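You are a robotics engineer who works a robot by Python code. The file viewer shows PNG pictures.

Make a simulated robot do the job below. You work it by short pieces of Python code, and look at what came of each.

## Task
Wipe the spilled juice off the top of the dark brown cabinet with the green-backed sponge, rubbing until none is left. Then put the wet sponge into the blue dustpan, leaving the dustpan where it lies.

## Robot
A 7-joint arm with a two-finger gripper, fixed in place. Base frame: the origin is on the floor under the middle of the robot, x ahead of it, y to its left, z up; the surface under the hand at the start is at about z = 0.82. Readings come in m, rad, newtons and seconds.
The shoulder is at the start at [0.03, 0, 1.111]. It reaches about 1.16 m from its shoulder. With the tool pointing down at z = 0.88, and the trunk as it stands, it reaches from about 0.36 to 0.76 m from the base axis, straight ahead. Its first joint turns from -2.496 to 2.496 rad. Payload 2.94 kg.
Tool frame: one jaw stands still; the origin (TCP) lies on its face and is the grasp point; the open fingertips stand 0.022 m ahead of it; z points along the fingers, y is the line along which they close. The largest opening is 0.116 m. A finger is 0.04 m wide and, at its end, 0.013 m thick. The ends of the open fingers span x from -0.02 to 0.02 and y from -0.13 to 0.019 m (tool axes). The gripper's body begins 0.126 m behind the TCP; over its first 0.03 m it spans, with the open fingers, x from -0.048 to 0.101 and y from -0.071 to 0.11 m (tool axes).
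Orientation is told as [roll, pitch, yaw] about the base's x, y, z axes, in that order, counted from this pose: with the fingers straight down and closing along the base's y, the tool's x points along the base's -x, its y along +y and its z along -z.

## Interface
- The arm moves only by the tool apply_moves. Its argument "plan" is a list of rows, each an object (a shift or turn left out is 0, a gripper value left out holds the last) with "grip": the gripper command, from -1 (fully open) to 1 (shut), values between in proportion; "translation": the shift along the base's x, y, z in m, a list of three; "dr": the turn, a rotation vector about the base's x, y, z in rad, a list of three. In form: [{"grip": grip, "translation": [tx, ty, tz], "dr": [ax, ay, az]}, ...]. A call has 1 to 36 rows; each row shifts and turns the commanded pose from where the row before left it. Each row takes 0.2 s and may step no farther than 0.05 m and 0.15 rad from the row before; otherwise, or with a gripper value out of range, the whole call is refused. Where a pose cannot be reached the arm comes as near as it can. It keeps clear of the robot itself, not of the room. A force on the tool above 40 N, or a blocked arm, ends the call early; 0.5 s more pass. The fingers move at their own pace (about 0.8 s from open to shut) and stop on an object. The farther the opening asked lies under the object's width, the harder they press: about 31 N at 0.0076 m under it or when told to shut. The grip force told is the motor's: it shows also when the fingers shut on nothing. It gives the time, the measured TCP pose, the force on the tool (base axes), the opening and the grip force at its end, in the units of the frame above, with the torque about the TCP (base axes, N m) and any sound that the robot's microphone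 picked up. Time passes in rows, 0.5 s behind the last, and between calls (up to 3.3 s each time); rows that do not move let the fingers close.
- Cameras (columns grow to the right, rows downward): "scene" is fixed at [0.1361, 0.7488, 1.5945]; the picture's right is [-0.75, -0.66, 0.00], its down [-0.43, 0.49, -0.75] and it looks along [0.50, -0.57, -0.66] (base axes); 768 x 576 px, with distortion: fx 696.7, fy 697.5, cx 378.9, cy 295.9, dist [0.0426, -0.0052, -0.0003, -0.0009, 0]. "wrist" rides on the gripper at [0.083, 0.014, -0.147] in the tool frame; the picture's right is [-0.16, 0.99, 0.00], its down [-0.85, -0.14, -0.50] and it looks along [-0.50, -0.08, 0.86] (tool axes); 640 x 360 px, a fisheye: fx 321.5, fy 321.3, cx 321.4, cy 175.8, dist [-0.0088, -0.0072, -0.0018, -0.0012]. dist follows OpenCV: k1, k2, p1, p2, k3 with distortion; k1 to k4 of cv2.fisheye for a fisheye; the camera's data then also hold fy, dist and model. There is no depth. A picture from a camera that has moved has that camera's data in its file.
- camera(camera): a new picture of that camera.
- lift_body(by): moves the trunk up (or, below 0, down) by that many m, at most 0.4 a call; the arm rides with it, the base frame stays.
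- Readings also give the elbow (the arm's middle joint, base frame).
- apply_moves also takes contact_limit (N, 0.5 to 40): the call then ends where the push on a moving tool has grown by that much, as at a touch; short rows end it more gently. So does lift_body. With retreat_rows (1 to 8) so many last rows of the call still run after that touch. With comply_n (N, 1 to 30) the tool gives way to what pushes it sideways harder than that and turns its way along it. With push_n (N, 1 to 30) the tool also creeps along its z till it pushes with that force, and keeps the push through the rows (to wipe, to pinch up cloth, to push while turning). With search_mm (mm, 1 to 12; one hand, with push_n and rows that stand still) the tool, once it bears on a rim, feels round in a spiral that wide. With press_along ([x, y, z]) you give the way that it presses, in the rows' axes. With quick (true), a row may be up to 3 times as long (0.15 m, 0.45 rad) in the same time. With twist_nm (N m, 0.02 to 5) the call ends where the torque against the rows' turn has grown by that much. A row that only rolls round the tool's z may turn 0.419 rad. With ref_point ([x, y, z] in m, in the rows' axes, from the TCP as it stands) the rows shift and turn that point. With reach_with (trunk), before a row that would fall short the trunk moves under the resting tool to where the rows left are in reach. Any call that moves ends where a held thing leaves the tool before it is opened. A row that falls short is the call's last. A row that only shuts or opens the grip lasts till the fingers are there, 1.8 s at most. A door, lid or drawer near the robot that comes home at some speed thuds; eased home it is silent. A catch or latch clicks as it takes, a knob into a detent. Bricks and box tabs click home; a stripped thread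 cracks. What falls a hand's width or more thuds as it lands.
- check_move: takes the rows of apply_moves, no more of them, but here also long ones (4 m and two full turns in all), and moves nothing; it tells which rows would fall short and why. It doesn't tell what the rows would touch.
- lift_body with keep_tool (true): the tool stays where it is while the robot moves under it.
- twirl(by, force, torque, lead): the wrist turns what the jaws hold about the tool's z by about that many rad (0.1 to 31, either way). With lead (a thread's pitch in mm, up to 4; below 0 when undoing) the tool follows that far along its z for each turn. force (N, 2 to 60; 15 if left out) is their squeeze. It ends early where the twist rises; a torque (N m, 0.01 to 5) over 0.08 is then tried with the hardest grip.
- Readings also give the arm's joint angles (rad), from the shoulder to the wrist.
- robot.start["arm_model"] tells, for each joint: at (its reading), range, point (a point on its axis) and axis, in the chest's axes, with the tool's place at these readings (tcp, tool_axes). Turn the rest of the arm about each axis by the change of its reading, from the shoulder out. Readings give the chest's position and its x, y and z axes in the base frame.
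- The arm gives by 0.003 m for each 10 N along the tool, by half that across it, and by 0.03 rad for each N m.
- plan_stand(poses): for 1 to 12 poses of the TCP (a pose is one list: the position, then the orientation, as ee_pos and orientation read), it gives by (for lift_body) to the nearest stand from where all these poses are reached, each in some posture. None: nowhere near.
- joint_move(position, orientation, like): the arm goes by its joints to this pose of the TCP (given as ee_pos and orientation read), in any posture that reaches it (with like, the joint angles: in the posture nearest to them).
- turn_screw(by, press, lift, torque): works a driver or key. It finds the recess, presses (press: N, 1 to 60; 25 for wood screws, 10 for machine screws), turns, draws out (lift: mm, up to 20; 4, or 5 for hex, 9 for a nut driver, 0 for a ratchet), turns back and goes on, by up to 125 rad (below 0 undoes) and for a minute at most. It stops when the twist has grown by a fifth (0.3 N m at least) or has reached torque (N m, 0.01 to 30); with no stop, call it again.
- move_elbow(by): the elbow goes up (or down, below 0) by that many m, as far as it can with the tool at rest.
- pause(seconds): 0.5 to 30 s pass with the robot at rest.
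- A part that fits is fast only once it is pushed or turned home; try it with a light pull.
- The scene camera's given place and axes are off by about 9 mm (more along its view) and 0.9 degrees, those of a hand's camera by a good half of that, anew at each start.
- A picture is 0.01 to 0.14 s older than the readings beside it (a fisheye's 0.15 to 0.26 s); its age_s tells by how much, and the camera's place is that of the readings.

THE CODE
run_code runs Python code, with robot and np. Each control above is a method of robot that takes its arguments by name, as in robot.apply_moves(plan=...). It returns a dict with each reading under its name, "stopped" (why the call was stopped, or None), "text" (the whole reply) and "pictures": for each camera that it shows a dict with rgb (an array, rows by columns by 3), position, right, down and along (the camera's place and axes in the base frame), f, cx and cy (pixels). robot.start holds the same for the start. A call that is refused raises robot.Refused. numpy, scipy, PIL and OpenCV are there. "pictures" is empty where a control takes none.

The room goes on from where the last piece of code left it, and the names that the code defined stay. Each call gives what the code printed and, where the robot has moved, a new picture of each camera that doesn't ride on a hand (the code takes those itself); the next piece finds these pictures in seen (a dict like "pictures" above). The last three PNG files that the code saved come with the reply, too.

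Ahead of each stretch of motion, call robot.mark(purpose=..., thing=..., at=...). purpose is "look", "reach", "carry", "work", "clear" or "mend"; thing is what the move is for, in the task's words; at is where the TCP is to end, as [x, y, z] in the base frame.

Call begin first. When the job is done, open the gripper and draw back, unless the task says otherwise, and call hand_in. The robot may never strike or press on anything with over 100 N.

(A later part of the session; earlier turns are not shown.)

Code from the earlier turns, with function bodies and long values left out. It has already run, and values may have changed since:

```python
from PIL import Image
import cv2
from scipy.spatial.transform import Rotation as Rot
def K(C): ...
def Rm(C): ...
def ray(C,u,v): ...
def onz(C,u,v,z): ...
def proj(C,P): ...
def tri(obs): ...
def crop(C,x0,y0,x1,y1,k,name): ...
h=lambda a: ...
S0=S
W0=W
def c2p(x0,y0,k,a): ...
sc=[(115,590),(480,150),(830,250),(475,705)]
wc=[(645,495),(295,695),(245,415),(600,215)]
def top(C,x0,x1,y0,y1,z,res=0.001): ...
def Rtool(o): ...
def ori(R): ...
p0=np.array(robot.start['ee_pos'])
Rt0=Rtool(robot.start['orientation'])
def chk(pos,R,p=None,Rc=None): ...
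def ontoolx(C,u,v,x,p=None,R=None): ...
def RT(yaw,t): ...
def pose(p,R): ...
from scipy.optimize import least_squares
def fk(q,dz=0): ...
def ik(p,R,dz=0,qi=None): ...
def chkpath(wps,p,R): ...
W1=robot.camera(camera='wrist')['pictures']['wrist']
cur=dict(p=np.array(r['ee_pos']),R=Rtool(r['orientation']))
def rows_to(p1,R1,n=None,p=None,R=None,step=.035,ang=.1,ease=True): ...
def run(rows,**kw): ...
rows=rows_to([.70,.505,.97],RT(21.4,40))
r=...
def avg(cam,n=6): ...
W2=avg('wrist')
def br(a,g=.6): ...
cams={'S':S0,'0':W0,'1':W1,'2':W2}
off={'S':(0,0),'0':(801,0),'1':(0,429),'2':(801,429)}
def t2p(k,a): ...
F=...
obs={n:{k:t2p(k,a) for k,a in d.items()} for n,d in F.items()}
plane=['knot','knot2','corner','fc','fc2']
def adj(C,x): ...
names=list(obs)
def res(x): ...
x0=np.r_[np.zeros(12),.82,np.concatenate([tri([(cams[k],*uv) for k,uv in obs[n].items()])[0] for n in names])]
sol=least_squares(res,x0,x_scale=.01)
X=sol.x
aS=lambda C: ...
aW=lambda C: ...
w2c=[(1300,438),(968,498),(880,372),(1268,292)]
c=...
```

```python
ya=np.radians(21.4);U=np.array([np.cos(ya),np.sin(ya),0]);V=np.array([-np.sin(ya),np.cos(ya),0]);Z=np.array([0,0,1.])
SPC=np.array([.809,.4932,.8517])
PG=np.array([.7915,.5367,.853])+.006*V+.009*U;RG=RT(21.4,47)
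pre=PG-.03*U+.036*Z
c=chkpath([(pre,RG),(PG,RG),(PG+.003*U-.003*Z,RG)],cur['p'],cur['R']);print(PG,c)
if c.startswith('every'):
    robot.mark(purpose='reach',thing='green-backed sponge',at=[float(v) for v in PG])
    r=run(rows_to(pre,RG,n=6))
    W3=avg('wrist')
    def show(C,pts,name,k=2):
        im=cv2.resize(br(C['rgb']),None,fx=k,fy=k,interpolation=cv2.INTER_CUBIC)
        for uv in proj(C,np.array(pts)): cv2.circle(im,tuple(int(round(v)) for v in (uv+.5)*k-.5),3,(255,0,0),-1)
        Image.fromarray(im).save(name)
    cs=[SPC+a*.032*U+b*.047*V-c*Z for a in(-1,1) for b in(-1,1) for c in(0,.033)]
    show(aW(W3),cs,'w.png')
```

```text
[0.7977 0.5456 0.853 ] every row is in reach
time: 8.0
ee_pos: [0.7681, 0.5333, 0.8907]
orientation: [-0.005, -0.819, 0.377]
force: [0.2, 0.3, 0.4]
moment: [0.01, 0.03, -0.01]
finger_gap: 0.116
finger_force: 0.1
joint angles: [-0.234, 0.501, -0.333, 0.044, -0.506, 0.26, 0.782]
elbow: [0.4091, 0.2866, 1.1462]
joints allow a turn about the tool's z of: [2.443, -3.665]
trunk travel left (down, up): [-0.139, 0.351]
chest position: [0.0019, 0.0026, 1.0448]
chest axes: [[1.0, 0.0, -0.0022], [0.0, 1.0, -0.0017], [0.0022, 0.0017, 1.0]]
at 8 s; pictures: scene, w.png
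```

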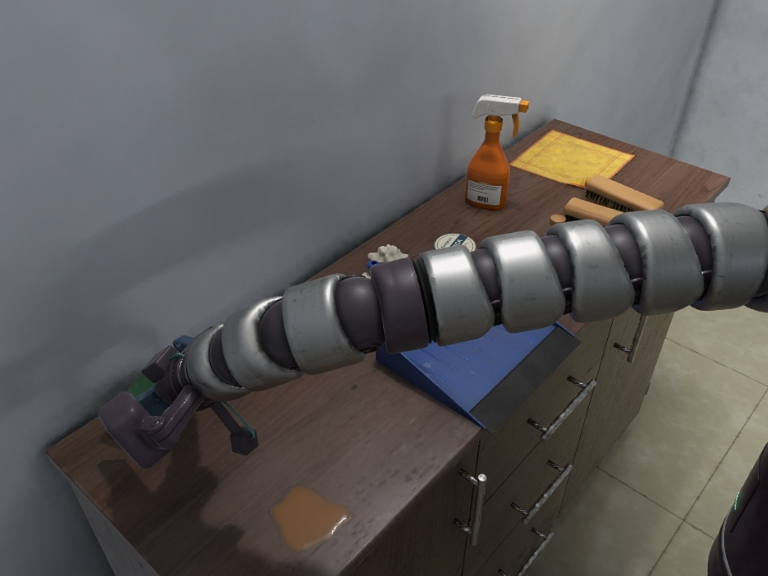

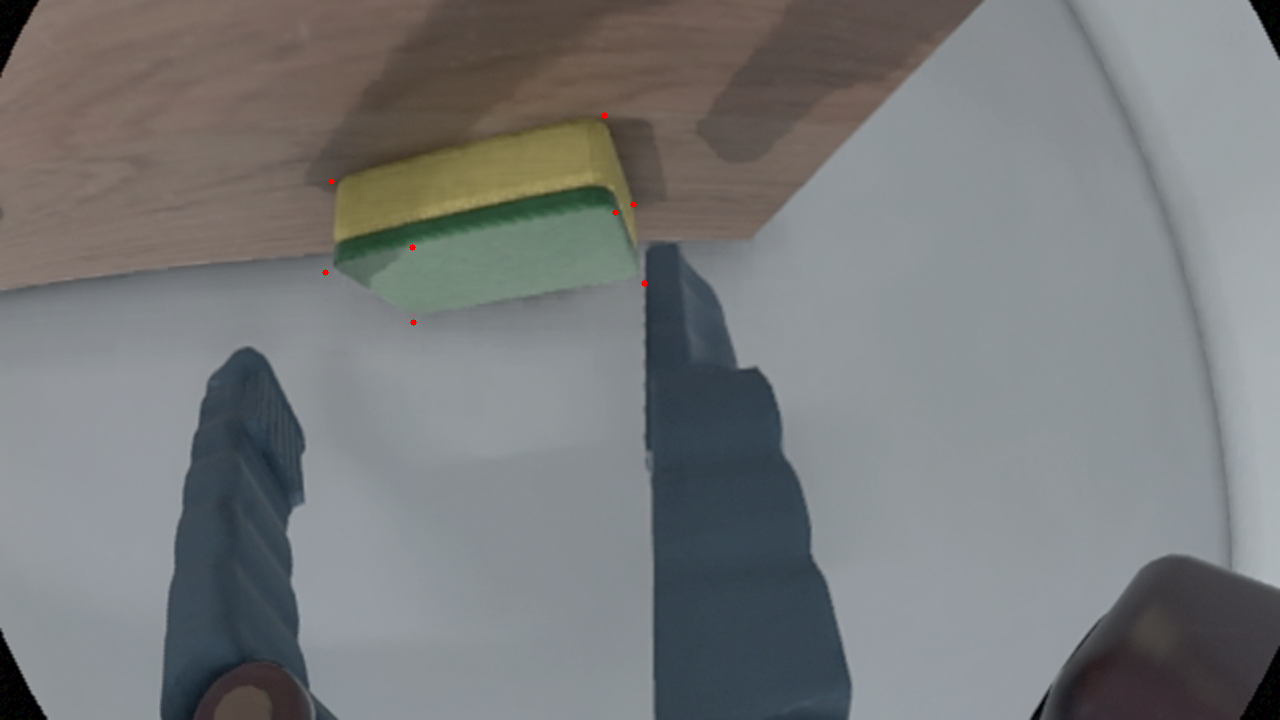

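```python
print(proj(aS(S0),W3['position']),W3['position'],proj(aS(S0),W2['position']),proj(aS(S0),W0['position']))
def intool(C,p,R):
    D=dict(C);D['position']=R.T@(C['position']-p)
    for k in('right','down','along'):D[k]=R.T@C[k]
    return D
S3=avg('scene');crop(S3,80,310,300,490,5,'s.png')
P,e=tri([(intool(aS(S0),p0,Rt0),500,15),(intool(aS(S0),np.array([0.6999, 0.5045, 0.9698]),Rtool([-0.003, -0.701, 0.375])),289,400),(intool(aS(S0),cur['p'],cur['R']),245,445)]);print(P,e,PG+RG@P)
```

```text
[[232.5869 440.186 ]] [0.6086 0.4859 0.9289] [[276.5539 396.7037]] [[493.0268  20.735 ]]
[ 0.0947  0.0153 -0.1578] [0.002, 0.0014, 0.0026] [0.6245 0.4941 0.8914]
at 8 s; pictures: s.png
```

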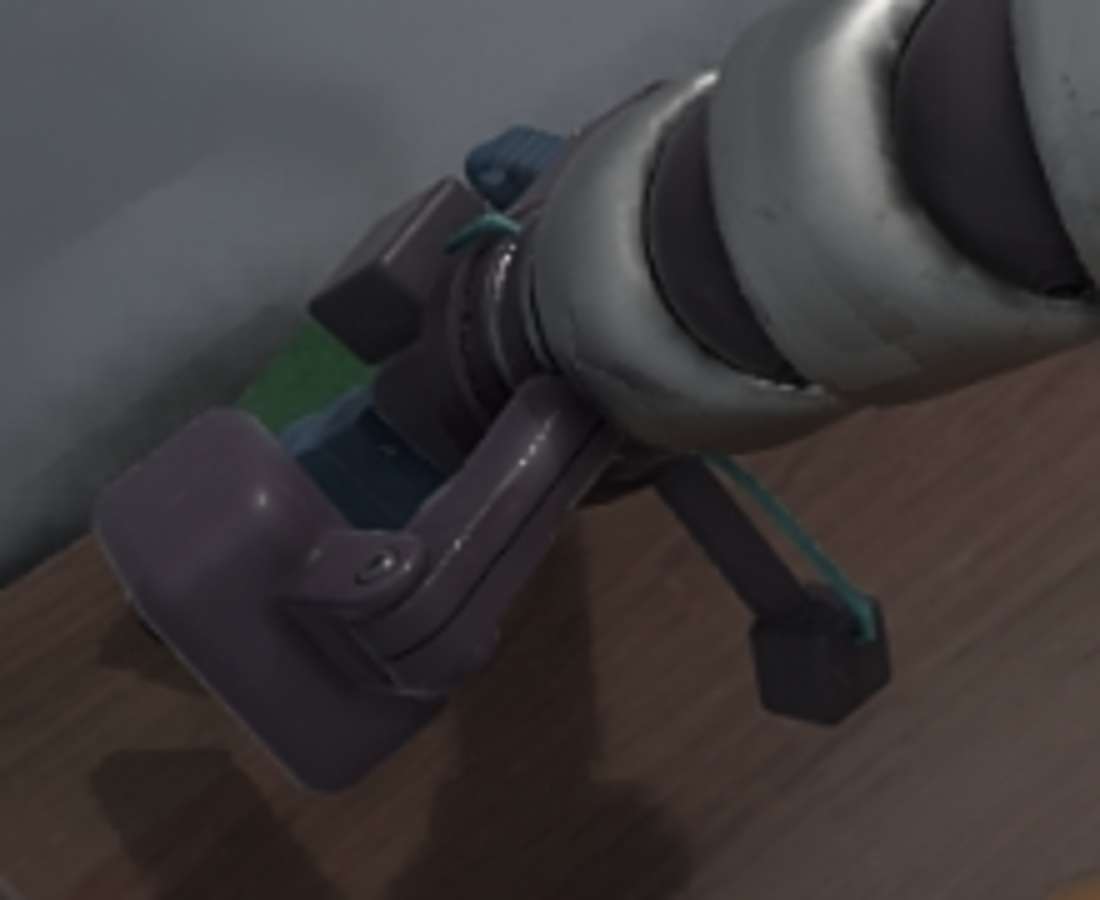

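```python
cmd=dict(p=pre.copy(),R=RG)
r=run(rows_to(PG,RG,n=4),contact_limit=6)
W4=avg('wrist');show(aW(W4),cs,'w.png')
```

```text
time: 10.7
ee_pos: [0.7979, 0.5492, 0.8536]
orientation: [0.004, -0.823, 0.372]
force: [1.0, 0.3, 0.3]
moment: [0.01, 0.0, 0.0]
finger_gap: 0.116
finger_force: 0.0
joint angles: [-0.485, 0.588, -0.154, -0.059, -0.447, 0.293, 0.545]
elbow: [0.4221, 0.3124, 1.0747]
joints allow a turn about the tool's z of: [2.618, -3.491]
trunk travel left (down, up): [-0.139, 0.351]
chest position: [0.002, 0.0028, 1.0448]
chest axes: [[1.0, 0.0001, -0.0023], [-0.0001, 1.0, -0.0019], [0.0023, 0.0019, 1.0]]
at 11 s; pictures: scene, w.png
```

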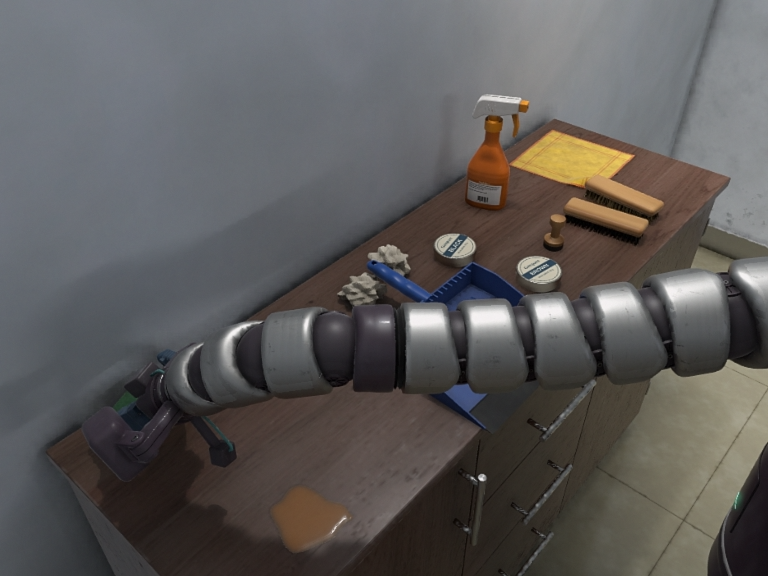

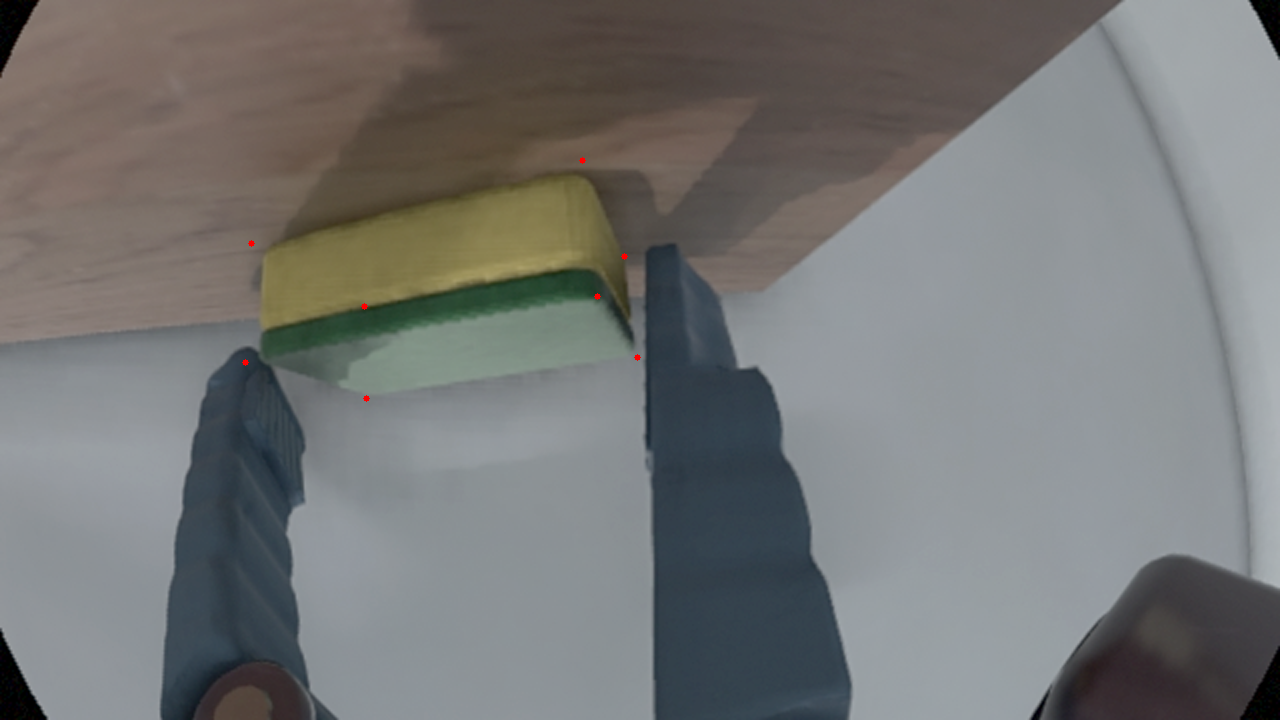

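```python
for n,a,x in [('heel near',(405,300),.017),('toe near',(415,145),.017),('tip',(380,80),.018),('heel far',(550,545),-.017),('toe far',(540,390),-.017),('toe far2',(540,310),-.018)]:
    P=ontoolx(aW(W0),*c2p(60,160,6,a),x);B=cur['p']+cur['R']@P-SPC;print(n,P,np.array([B@U,B@V,B[2]]))
P,e=tri([(aW(W0),*c2p(60,160,6,(405,300))),(aS(S0),*c2p(400,0,8,(730,580)))]);print(Rt0.T@(P-p0),e)
P,e=tri([(aW(W0),*c2p(60,160,6,(550,545))),(aS(S0),*c2p(400,0,8,(590,545)))]);print(Rt0.T@(P-p0),e)
P,e=tri([(aW(W0),*c2p(60,160,6,(390,85))),(aS(S0),*c2p(400,0,8,(780,740)))]);print(Rt0.T@(P-p0),e)
# sponge front bottom edge and top edges from W2,W3,W4 in the (u,z) plane
def edge(obs):
    A=[];b=[]
    for C,a in obs:
        C=aW(C);d=ray(C,*c2p(0,0,2,a));o=C['position']-SPC*[1,1,0];n=np.array([-d[2],d@U]);n/=np.linalg.norm(n);A.append(n);b.append(n@[o@U,o[2]])
    s=np.linalg.lstsq(np.array(A),np.array(b),rcond=None)[0];return s,np.array(A)@s-b
print('bottom front',edge([(W2,(530,118)),(W3,(460,143)),(W4,(420,205))]))
print('top back',edge([(W2,(565,234)),(W3,(520,297)),(W4,(500,377))]))
Image.fromarray(br(W4['rgb'][60:270,90:400])).resize((1550,1050),Image.BICUBIC).save('w.png')
for a in (3,5,7):
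    Rn=Rot.from_rotvec(U*np.radians(a)).as_matrix()@cur['R']
    print(a,chkpath([(cur['p']-.005*V-.001*Z,Rn)],cur['p'],cur['R']))
```

```text
heel near [ 0.017  -0.1017 -0.0363] [-0.0279 -0.0456  0.0138]
toe near [ 0.017  -0.1194 -0.0064] [-0.0059 -0.0632 -0.0066]
tip [ 0.018  -0.1348  0.0098] [ 0.0052 -0.0785 -0.0183]
heel far [-0.017  -0.1076 -0.0299] [-0.0001 -0.0515  0.0344]
toe far [-0.017  -0.1224 -0.0032] [ 0.0195 -0.0663  0.0162]
toe far2 [-0.018  -0.1325  0.0149] [ 0.0335 -0.0763  0.0046]
[ 0.0152 -0.1029 -0.0345] [0.0009, 0.0009]
[-0.0168 -0.107  -0.0305] [0.0003, 0.0003]
[ 0.0205 -0.1198 -0.0028] [0.003, 0.003]
bottom front (array([-0.0293,  0.8183]), array([-0.0008,  0.002 , -0.0012]))
top back (array([0.0328, 0.8504]), array([-0.0006,  0.0015, -0.0009]))
3 every row is in reach
5 every row is in reach
7 every row is in reach
at 11 s; pictures: scene, w.png
```

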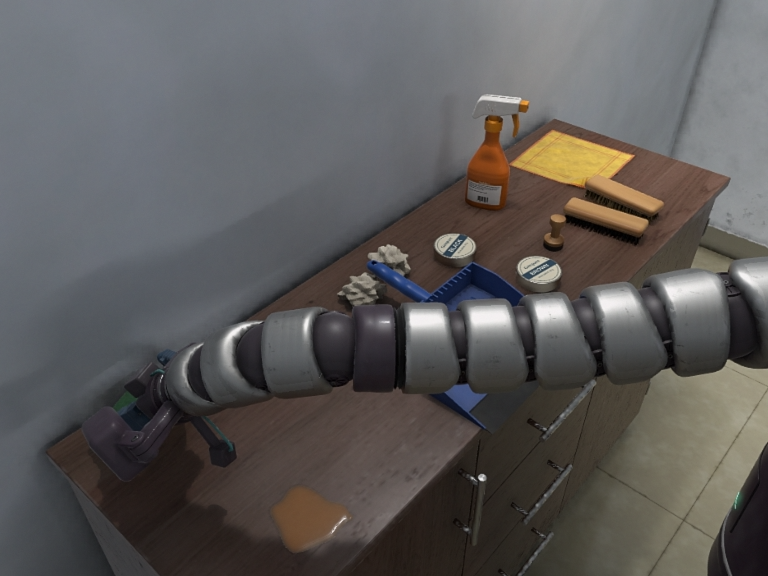

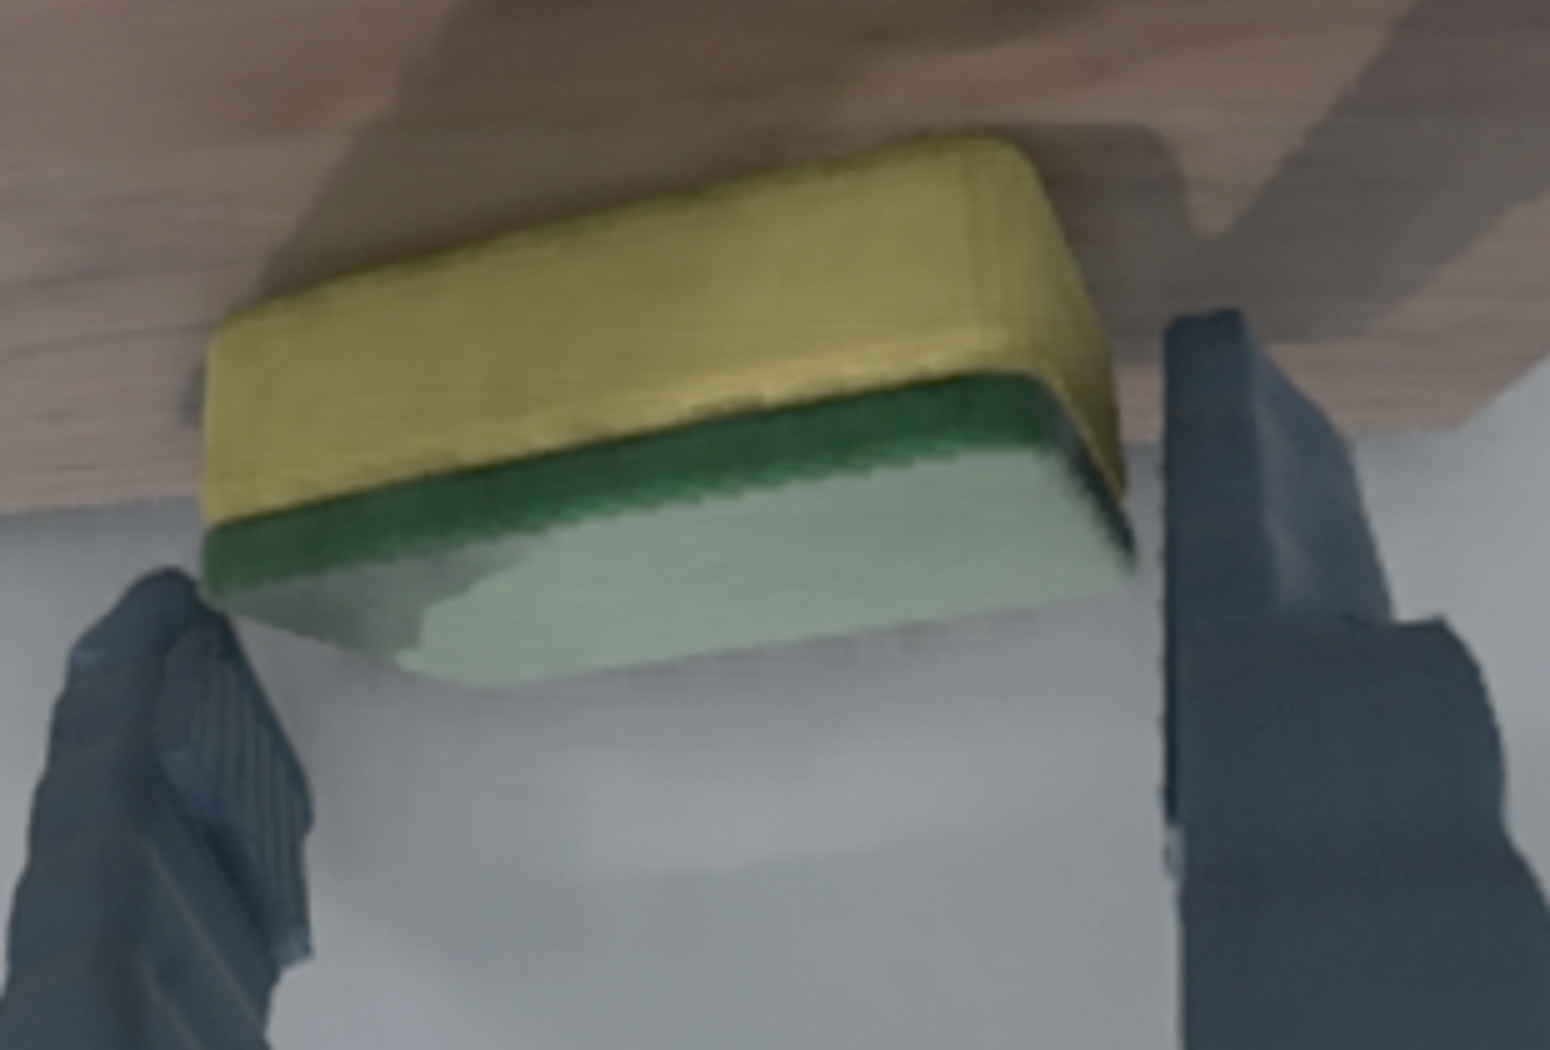

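```python
gv=lambda w:float(1-2*w/.116)
Rn=Rot.from_rotvec(U*np.radians(2)).as_matrix()@cur['R']
rows=rows_to(cur['p']-.006*V-.001*Z+.001*U,Rn,n=2)
rows[0]['grip']=gv(.110);rows[1]['grip']=gv(.104)
rows+=[dict(grip=gv(.098)),dict(grip=gv(.091)),dict(),dict()]
r=run(rows)
W5=avg('wrist');Image.fromarray(br(W5['rgb'][60:270,90:400])).resize((1550,1050),Image.BICUBIC).save('w.png')
```

```text
time: 13.0
ee_pos: [0.8021, 0.5416, 0.8531]
orientation: [0.046, -0.818, 0.338]
force: [0.0, -1.9, 1.7]
mean force: [-0.03, -0.8, 1.68]
moment: [-0.09, -0.01, -0.03]
finger_gap: 0.0889
finger_force: 2.8
joint angles: [-0.464, 0.553, -0.152, -0.012, -0.412, 0.26, 0.579]
elbow: [0.4256, 0.3, 1.0938]
joints allow a turn about the tool's z of: [2.618, -3.491]
trunk travel left (down, up): [-0.139, 0.351]
chest position: [0.002, 0.002, 1.0324]
chest axes: [[1.0, 0.0, -0.0022], [0.0, 1.0, -0.0017], [0.0022, 0.0017, 1.0]]
at 13 s; pictures: scene, w.png
```

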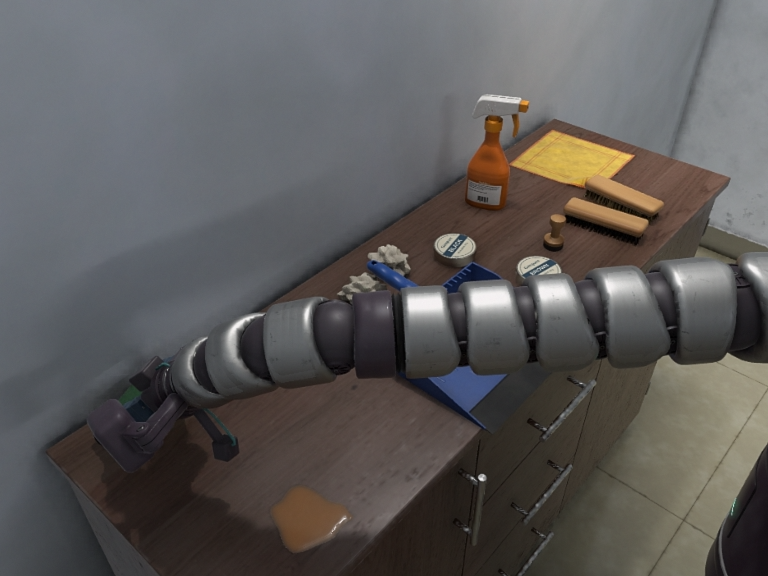

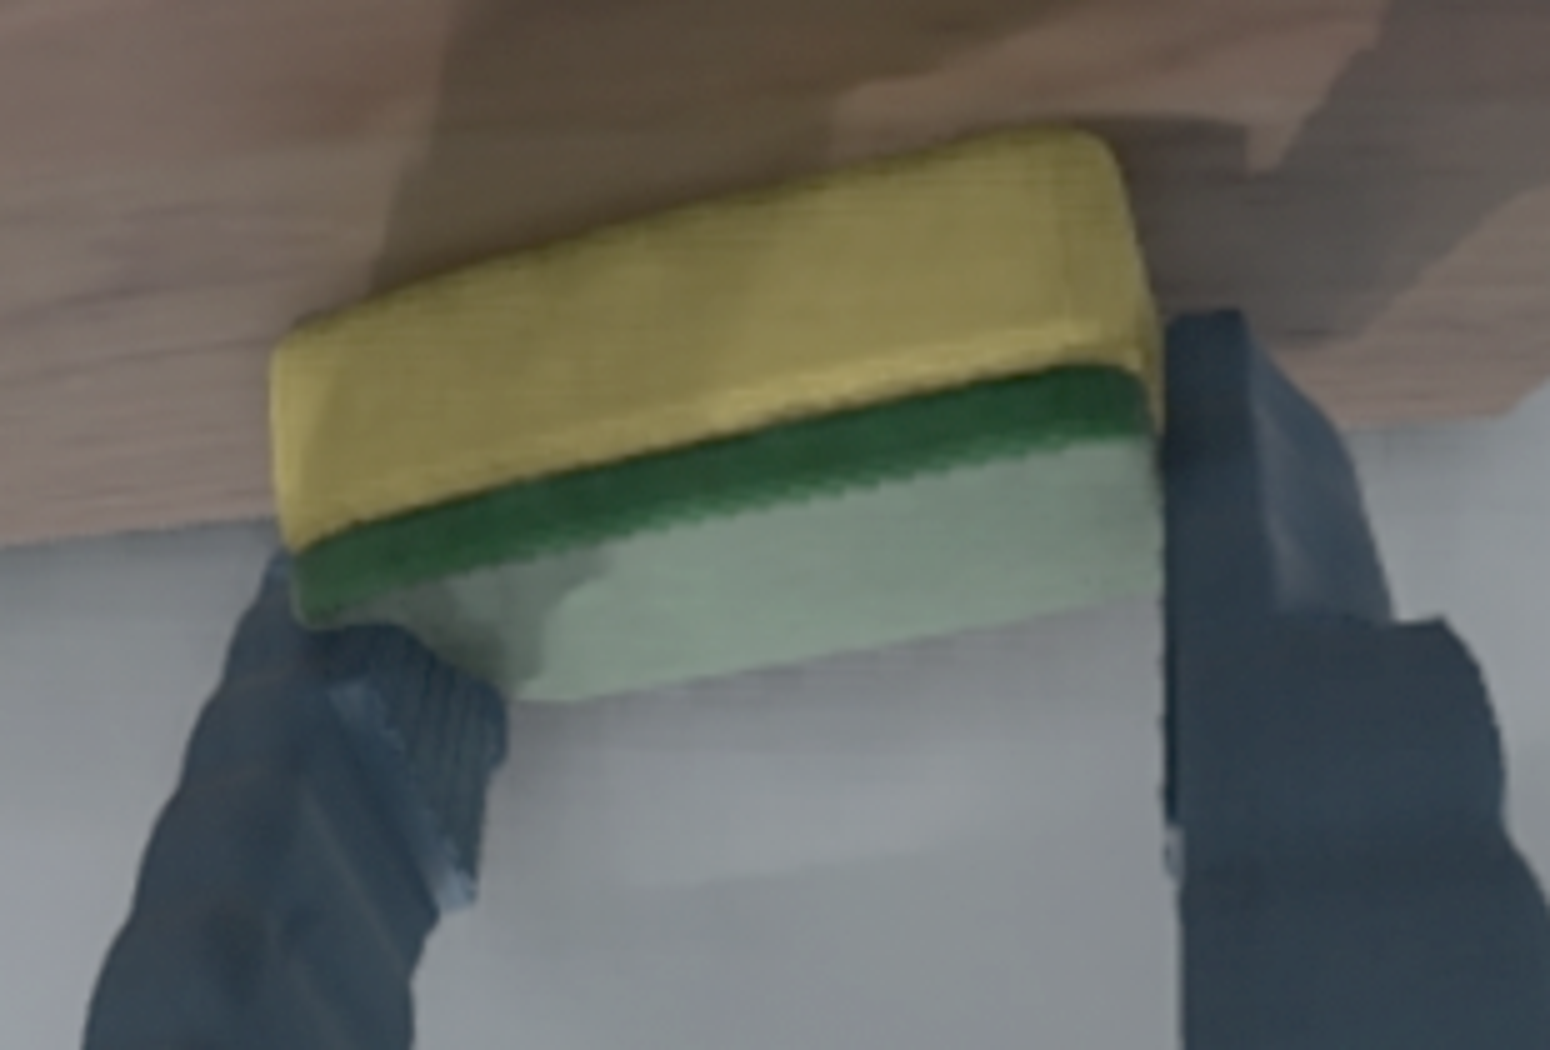

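```python
r=run([dict(grip=gv(.084)),dict(grip=gv(.077)),dict(),dict()])
W5=avg('wrist');Image.fromarray(br(W5['rgb'][60:270,90:400])).resize((1550,1050),Image.BICUBIC).save('w.png')
```

```text
time: 14.4
ee_pos: [0.8025, 0.5399, 0.8536]
orientation: [0.047, -0.825, 0.338]
force: [0.5, -1.7, 2.4]
mean force: [0.31, -1.22, 2.34]
moment: [-0.2, -0.05, 0.03]
finger_gap: 0.0761
finger_force: 5.9
joint angles: [-0.463, 0.55, -0.154, -0.007, -0.415, 0.257, 0.588]
elbow: [0.4273, 0.2993, 1.0951]
joints allow a turn about the tool's z of: [2.618, -3.491]
trunk travel left (down, up): [-0.127, 0.363]
chest position: [0.002, 0.002, 1.0324]
chest axes: [[1.0, 0.0, -0.0021], [0.0, 1.0, -0.0016], [0.0021, 0.0016, 1.0]]
at 14 s; pictures: scene, w.png
```

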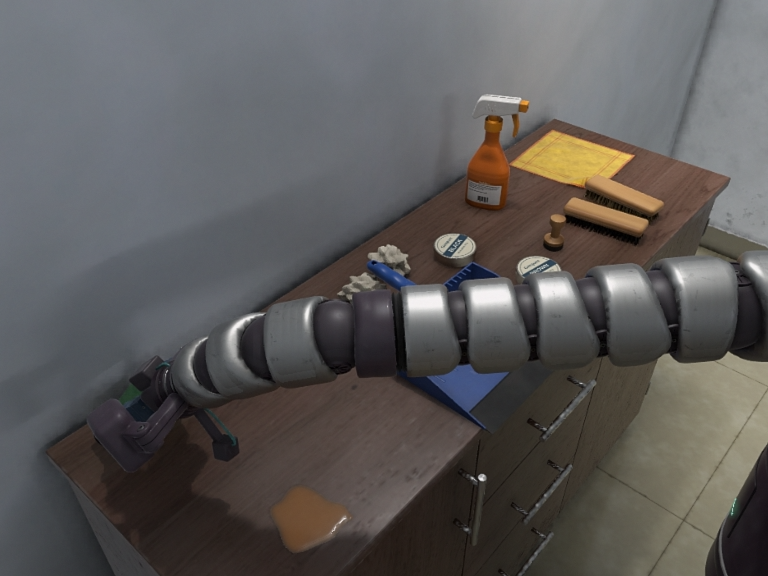

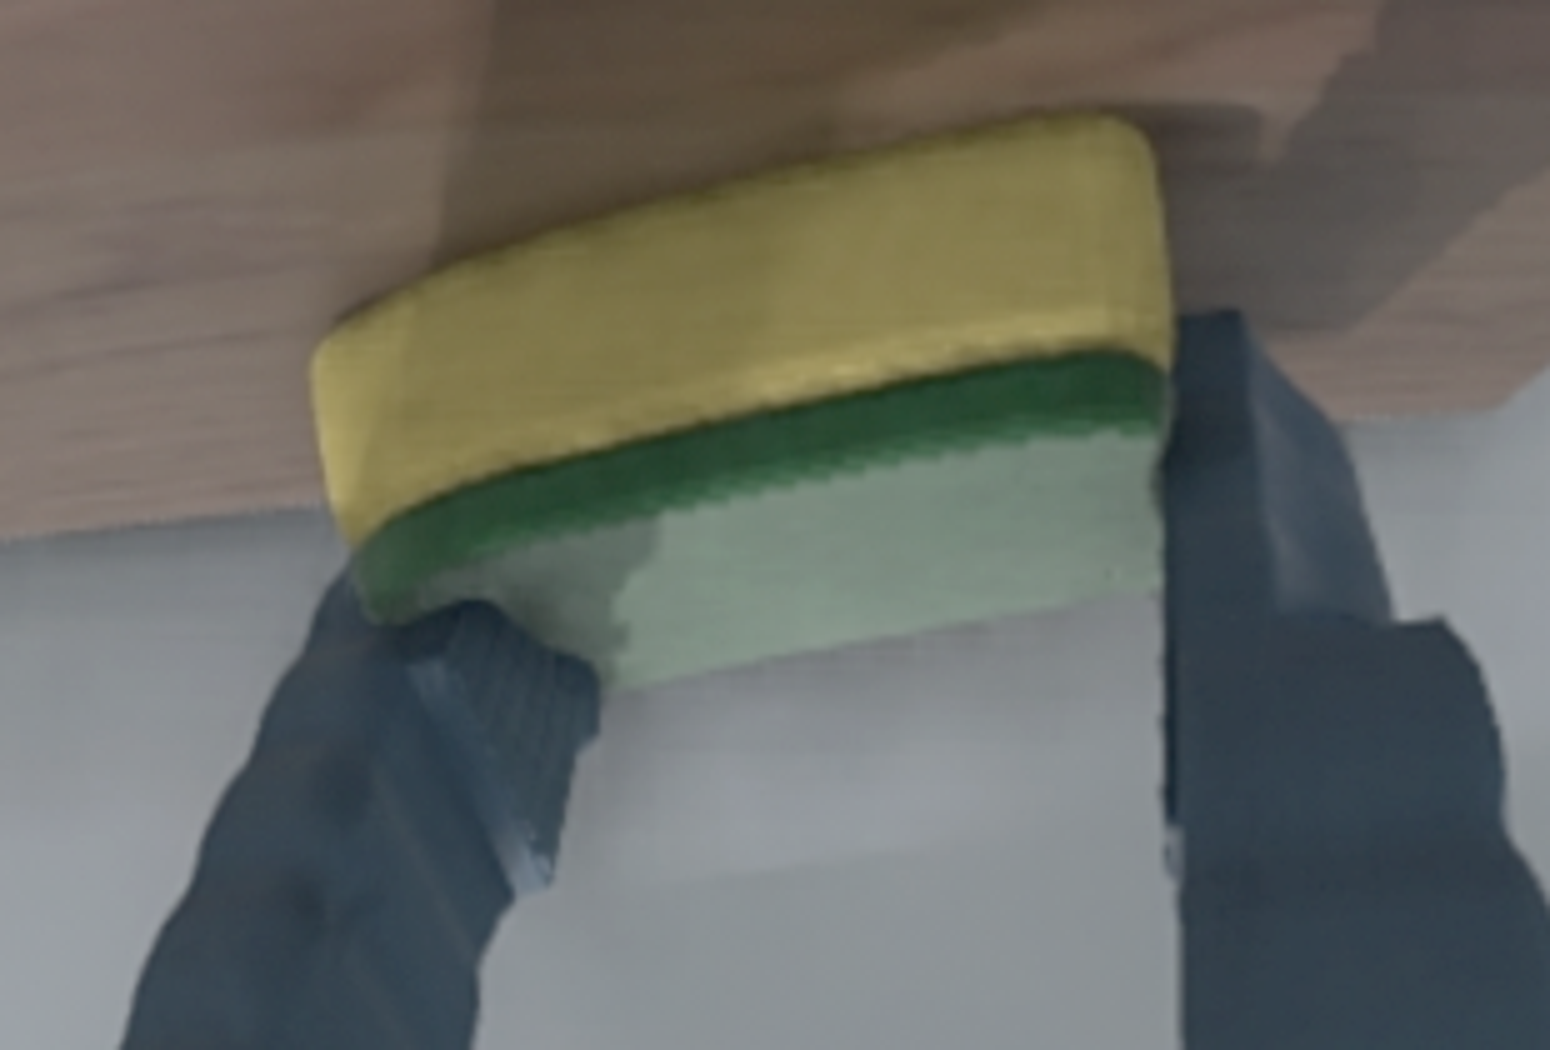

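```python
ZT=.8184
JP=np.array([onz(aS(S0),*c2p(240,460,7,a),ZT) for a in [(215,345),(290,280),(410,170),(500,195),(610,285),(720,315),(790,400),(650,535),(380,650),(310,570)]]);print(JP.min(0),JP.max(0),onz(aS(S0),340,575,ZT))
from scipy.interpolate import PchipInterpolator
def path_rows(wps,n,p=None,R=None):
    p=cur['p'] if p is None else p;R=cur['R'] if R is None else R
    P=np.array([np.r_[p,0,0,0]]+[np.r_[q,Rot.from_matrix(Q@R.T).as_rotvec()] for q,Q in wps])
    s=np.r_[0,np.cumsum(np.linalg.norm(np.diff(P[:,:3],axis=0),axis=1))];f=PchipInterpolator(s/s[-1],P)
    k=np.ones(n);k[0]=k[-1]=.3;k[1]=k[-2]=.6;k[2]=k[-3]=.85
    Y=f(np.r_[0,np.cumsum(k)/k.sum()])
    return [dict(translation=[float(v) for v in b[:3]-a[:3]],dr=[float(v) for v in (Rot.from_rotvec(b[3:])*Rot.from_rotvec(a[3:]).inv()).as_rotvec()]) for a,b in zip(Y[:-1],Y[1:])]
Rg=cur['R'].copy();Pg=cur['p'].copy()
RZ=lambda d:Rot.from_euler('z',np.radians(d)).as_matrix()
RY=lambda yaw:RZ(yaw-21.4)@Rg
tgt=np.array([.525,.555,.872])
rows=path_rows([(Pg-.025*U+.03*Z,RY(21.4)),(np.array([.66,.54,.905]),RY(10)),(np.array([.55,.552,.892]),RY(1)),(tgt,RY(0))],13)
rows=[dict(grip=gv(.071))]+rows
c=robot.check_move(plan=rows+[dict(translation=[0,0,-.022]),dict(translation=[0,-.12,0]),dict(translation=[.05,0,0]),dict(translation=[0,.12,0])])['text'];print(c)
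if c.startswith('every'):
    robot.mark(purpose='carry',thing='green-backed sponge',at=[.525,.555,.852])
    r=run(rows)
    W6=avg('wrist');Image.fromarray(br(W6['rgb'])).resize((1600,900),Image.BICUBIC).save('w.png')
```

```text
[0.485  0.4142 0.8184] [0.5697 0.4979 0.8184] [0.4446 0.4818 0.8184]
every row is in reach
time: 18.5
ee_pos: [0.5251, 0.5557, 0.8708]
orientation: [0.056, -0.823, -0.041]
force: [0.3, 0.8, -0.4]
moment: [-0.02, 0.0, -0.04]
finger_gap: 0.0703
finger_force: 4.1
joint angles: [-0.501, 0.356, -0.503, 0.213, -0.501, 0.314, 1.773]
elbow: [0.2084, 0.3754, 1.2031]
joints allow a turn about the tool's z of: [1.222, -4.887]
trunk travel left (down, up): [-0.127, 0.363]
chest position: [0.0026, 0.0027, 1.0325]
chest axes: [[1.0, 0.0, -0.0014], [0.0, 1.0, -0.0022], [0.0014, 0.0022, 1.0]]
at 19 s; pictures: scene, w.png
```

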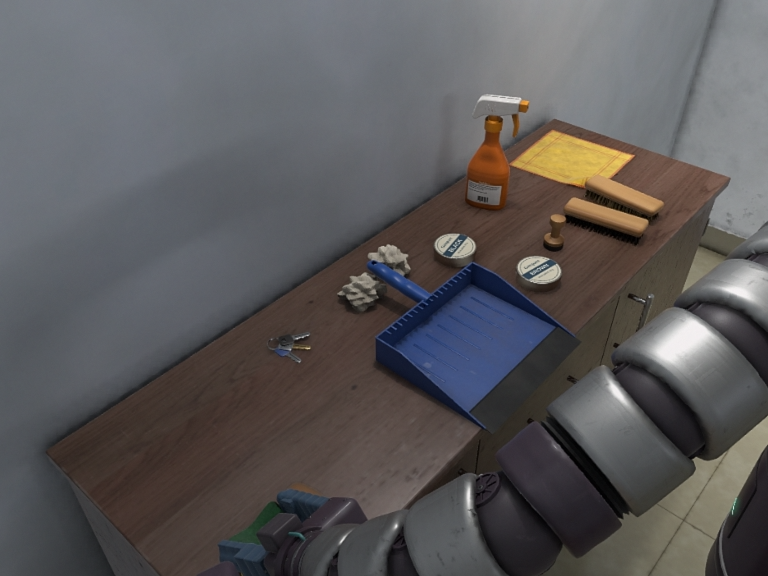

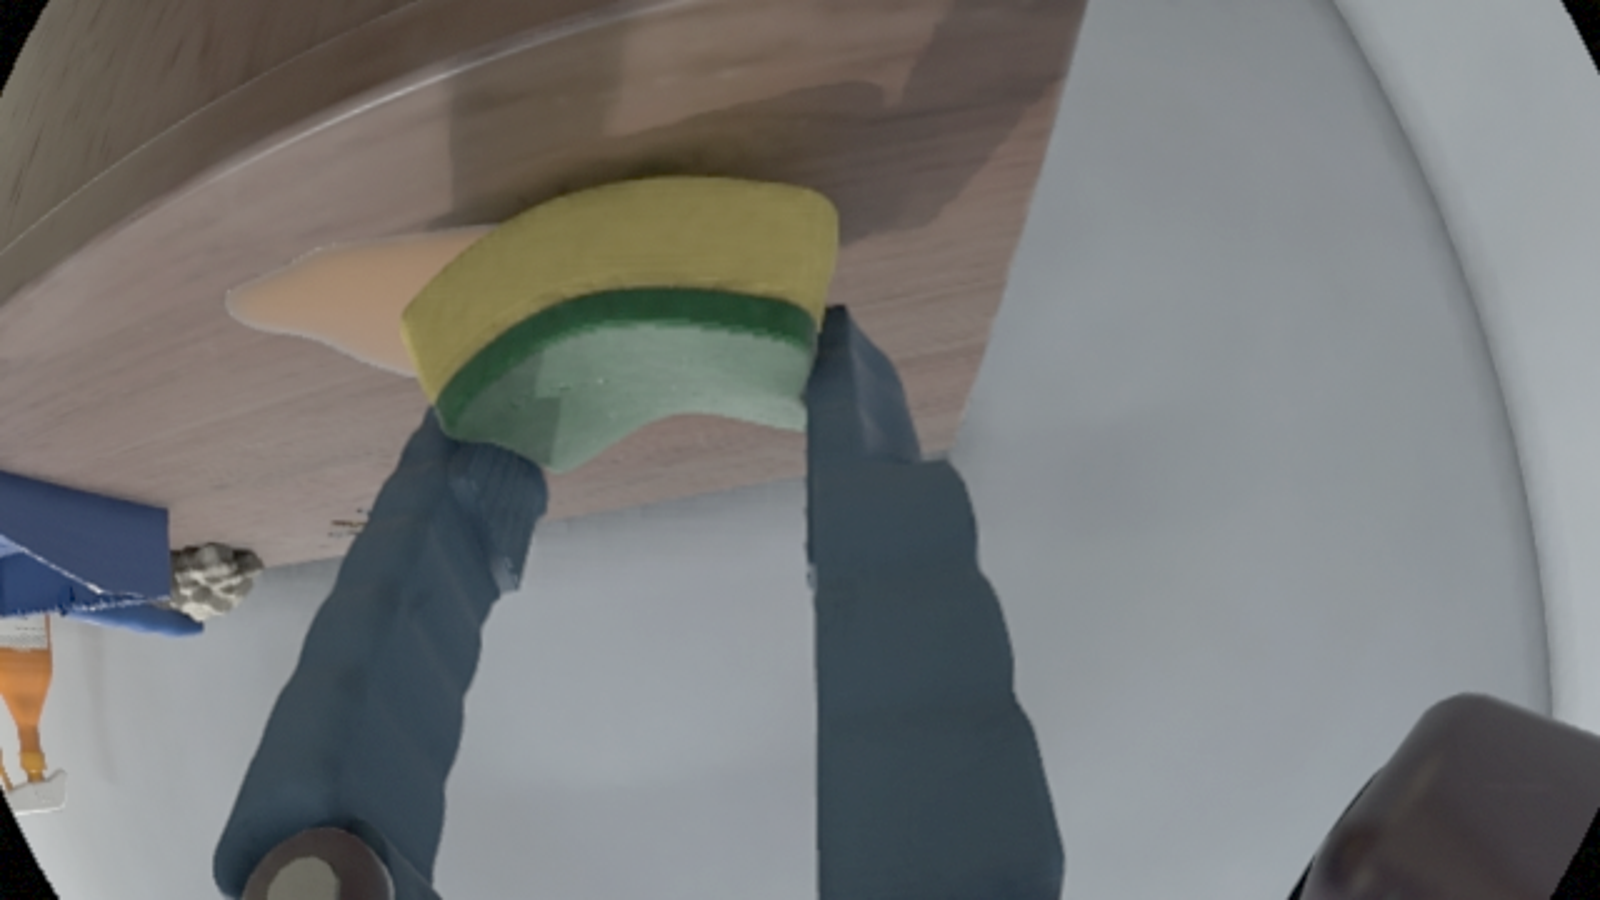

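```python
robot.mark(purpose='work',thing='spilled juice',at=[.519,.435,.852])
r=run(rows_to([.519,.548,.852],cur['R'],n=4)+[dict(),dict()],contact_limit=10)
W7=avg('wrist');Image.fromarray(br(W7['rgb'])).resize((1600,900),Image.BICUBIC).save('w.png')
```

```text
time: 19.9
ee_pos: [0.5182, 0.5498, 0.8536]
orientation: [0.054, -0.828, -0.034]
force: [2.6, 1.8, 3.3]
mean force: [1.77, 0.68, 4.46]
moment: [-0.13, -0.01, 0.08]
finger_gap: 0.0703
finger_force: 4.9
joint angles: [-0.49, 0.358, -0.524, 0.222, -0.511, 0.304, 1.822]
elbow: [0.2051, 0.3752, 1.1923]
joints allow a turn about the tool's z of: [1.222, -4.887]
trunk travel left (down, up): [-0.127, 0.363]
chest position: [0.0025, 0.0025, 1.0325]
chest axes: [[1.0, 0.0, -0.0012], [0.0, 1.0, -0.002], [0.0012, 0.002, 1.0]]
at 20 s; pictures: scene, w.png
```

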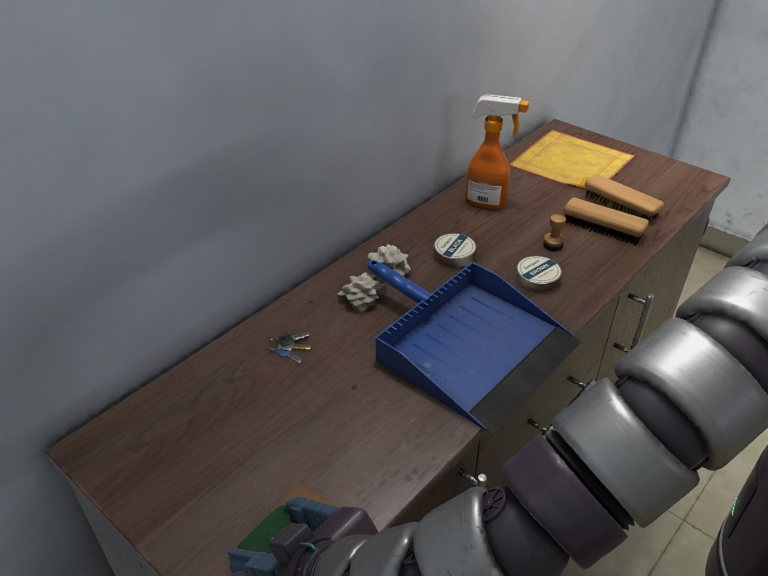

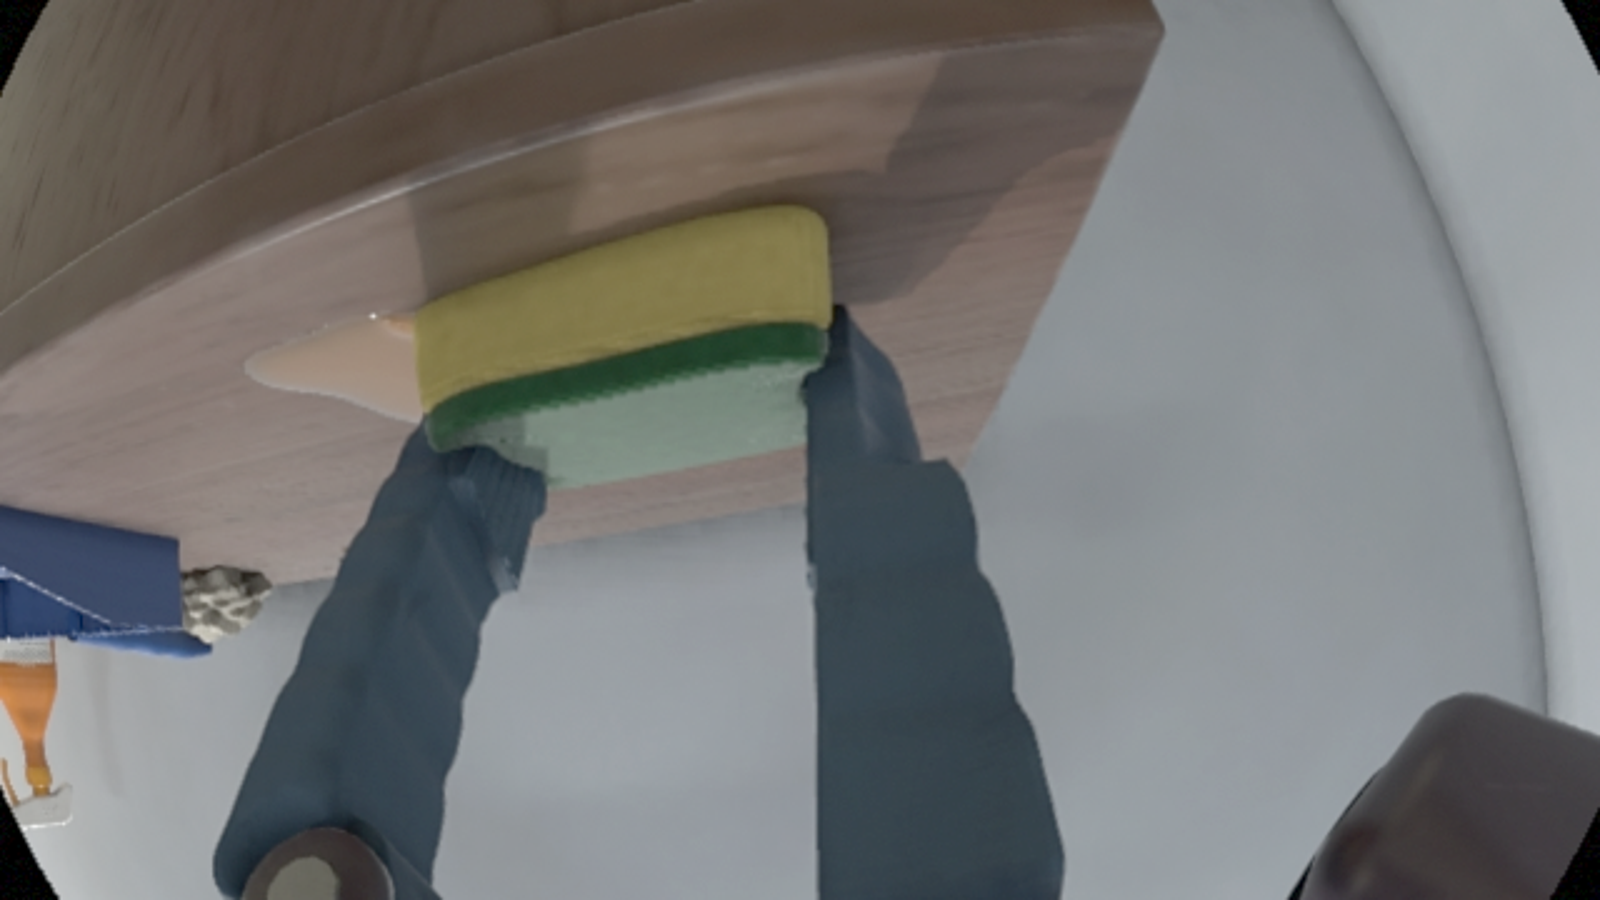

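```python
def poly_rows(pts,step=.01,p=None):
    P=np.array([cur['p'][:2] if p is None else p]+[np.array(q) for q in pts]);s=np.r_[0,np.cumsum(np.linalg.norm(np.diff(P,axis=0),axis=1))]
    n=int(np.ceil(s[-1]/step));Y=PchipInterpolator(s,P)(np.linspace(0,s[-1],n+1))
    return [dict(translation=[float(d[0]),float(d[1]),0.]) for d in np.diff(Y,axis=0)]
rows=poly_rows([(.518,.44),(.535,.428)])
c=robot.check_move(plan=rows)['text'];print(c)
r=run(rows)
W8=avg('wrist');Image.fromarray(br(W8['rgb'])).resize((1600,900),Image.BICUBIC).save('w.png')
```

```text
every row is in reach
time: 23.1
ee_pos: [0.5354, 0.427, 0.8524]
orientation: [0.05, -0.819, -0.039]
force: [-3.5, 1.3, 4.2]
moment: [-0.09, 0.08, -0.1]
finger_gap: 0.07
finger_force: 4.8
joint angles: [-0.576, 0.264, -0.538, 0.401, -0.454, 0.119, 1.965]
elbow: [0.1718, 0.3469, 1.2245]
joints allow a turn about the tool's z of: [1.222, -5.411]
trunk travel left (down, up): [-0.135, 0.355]
chest position: [0.0013, 0.0017, 1.04]
chest axes: [[1.0, 0.0001, -0.0008], [-0.0002, 1.0, -0.0017], [0.0008, 0.0017, 1.0]]
at 23 s; pictures: scene, w.png
```

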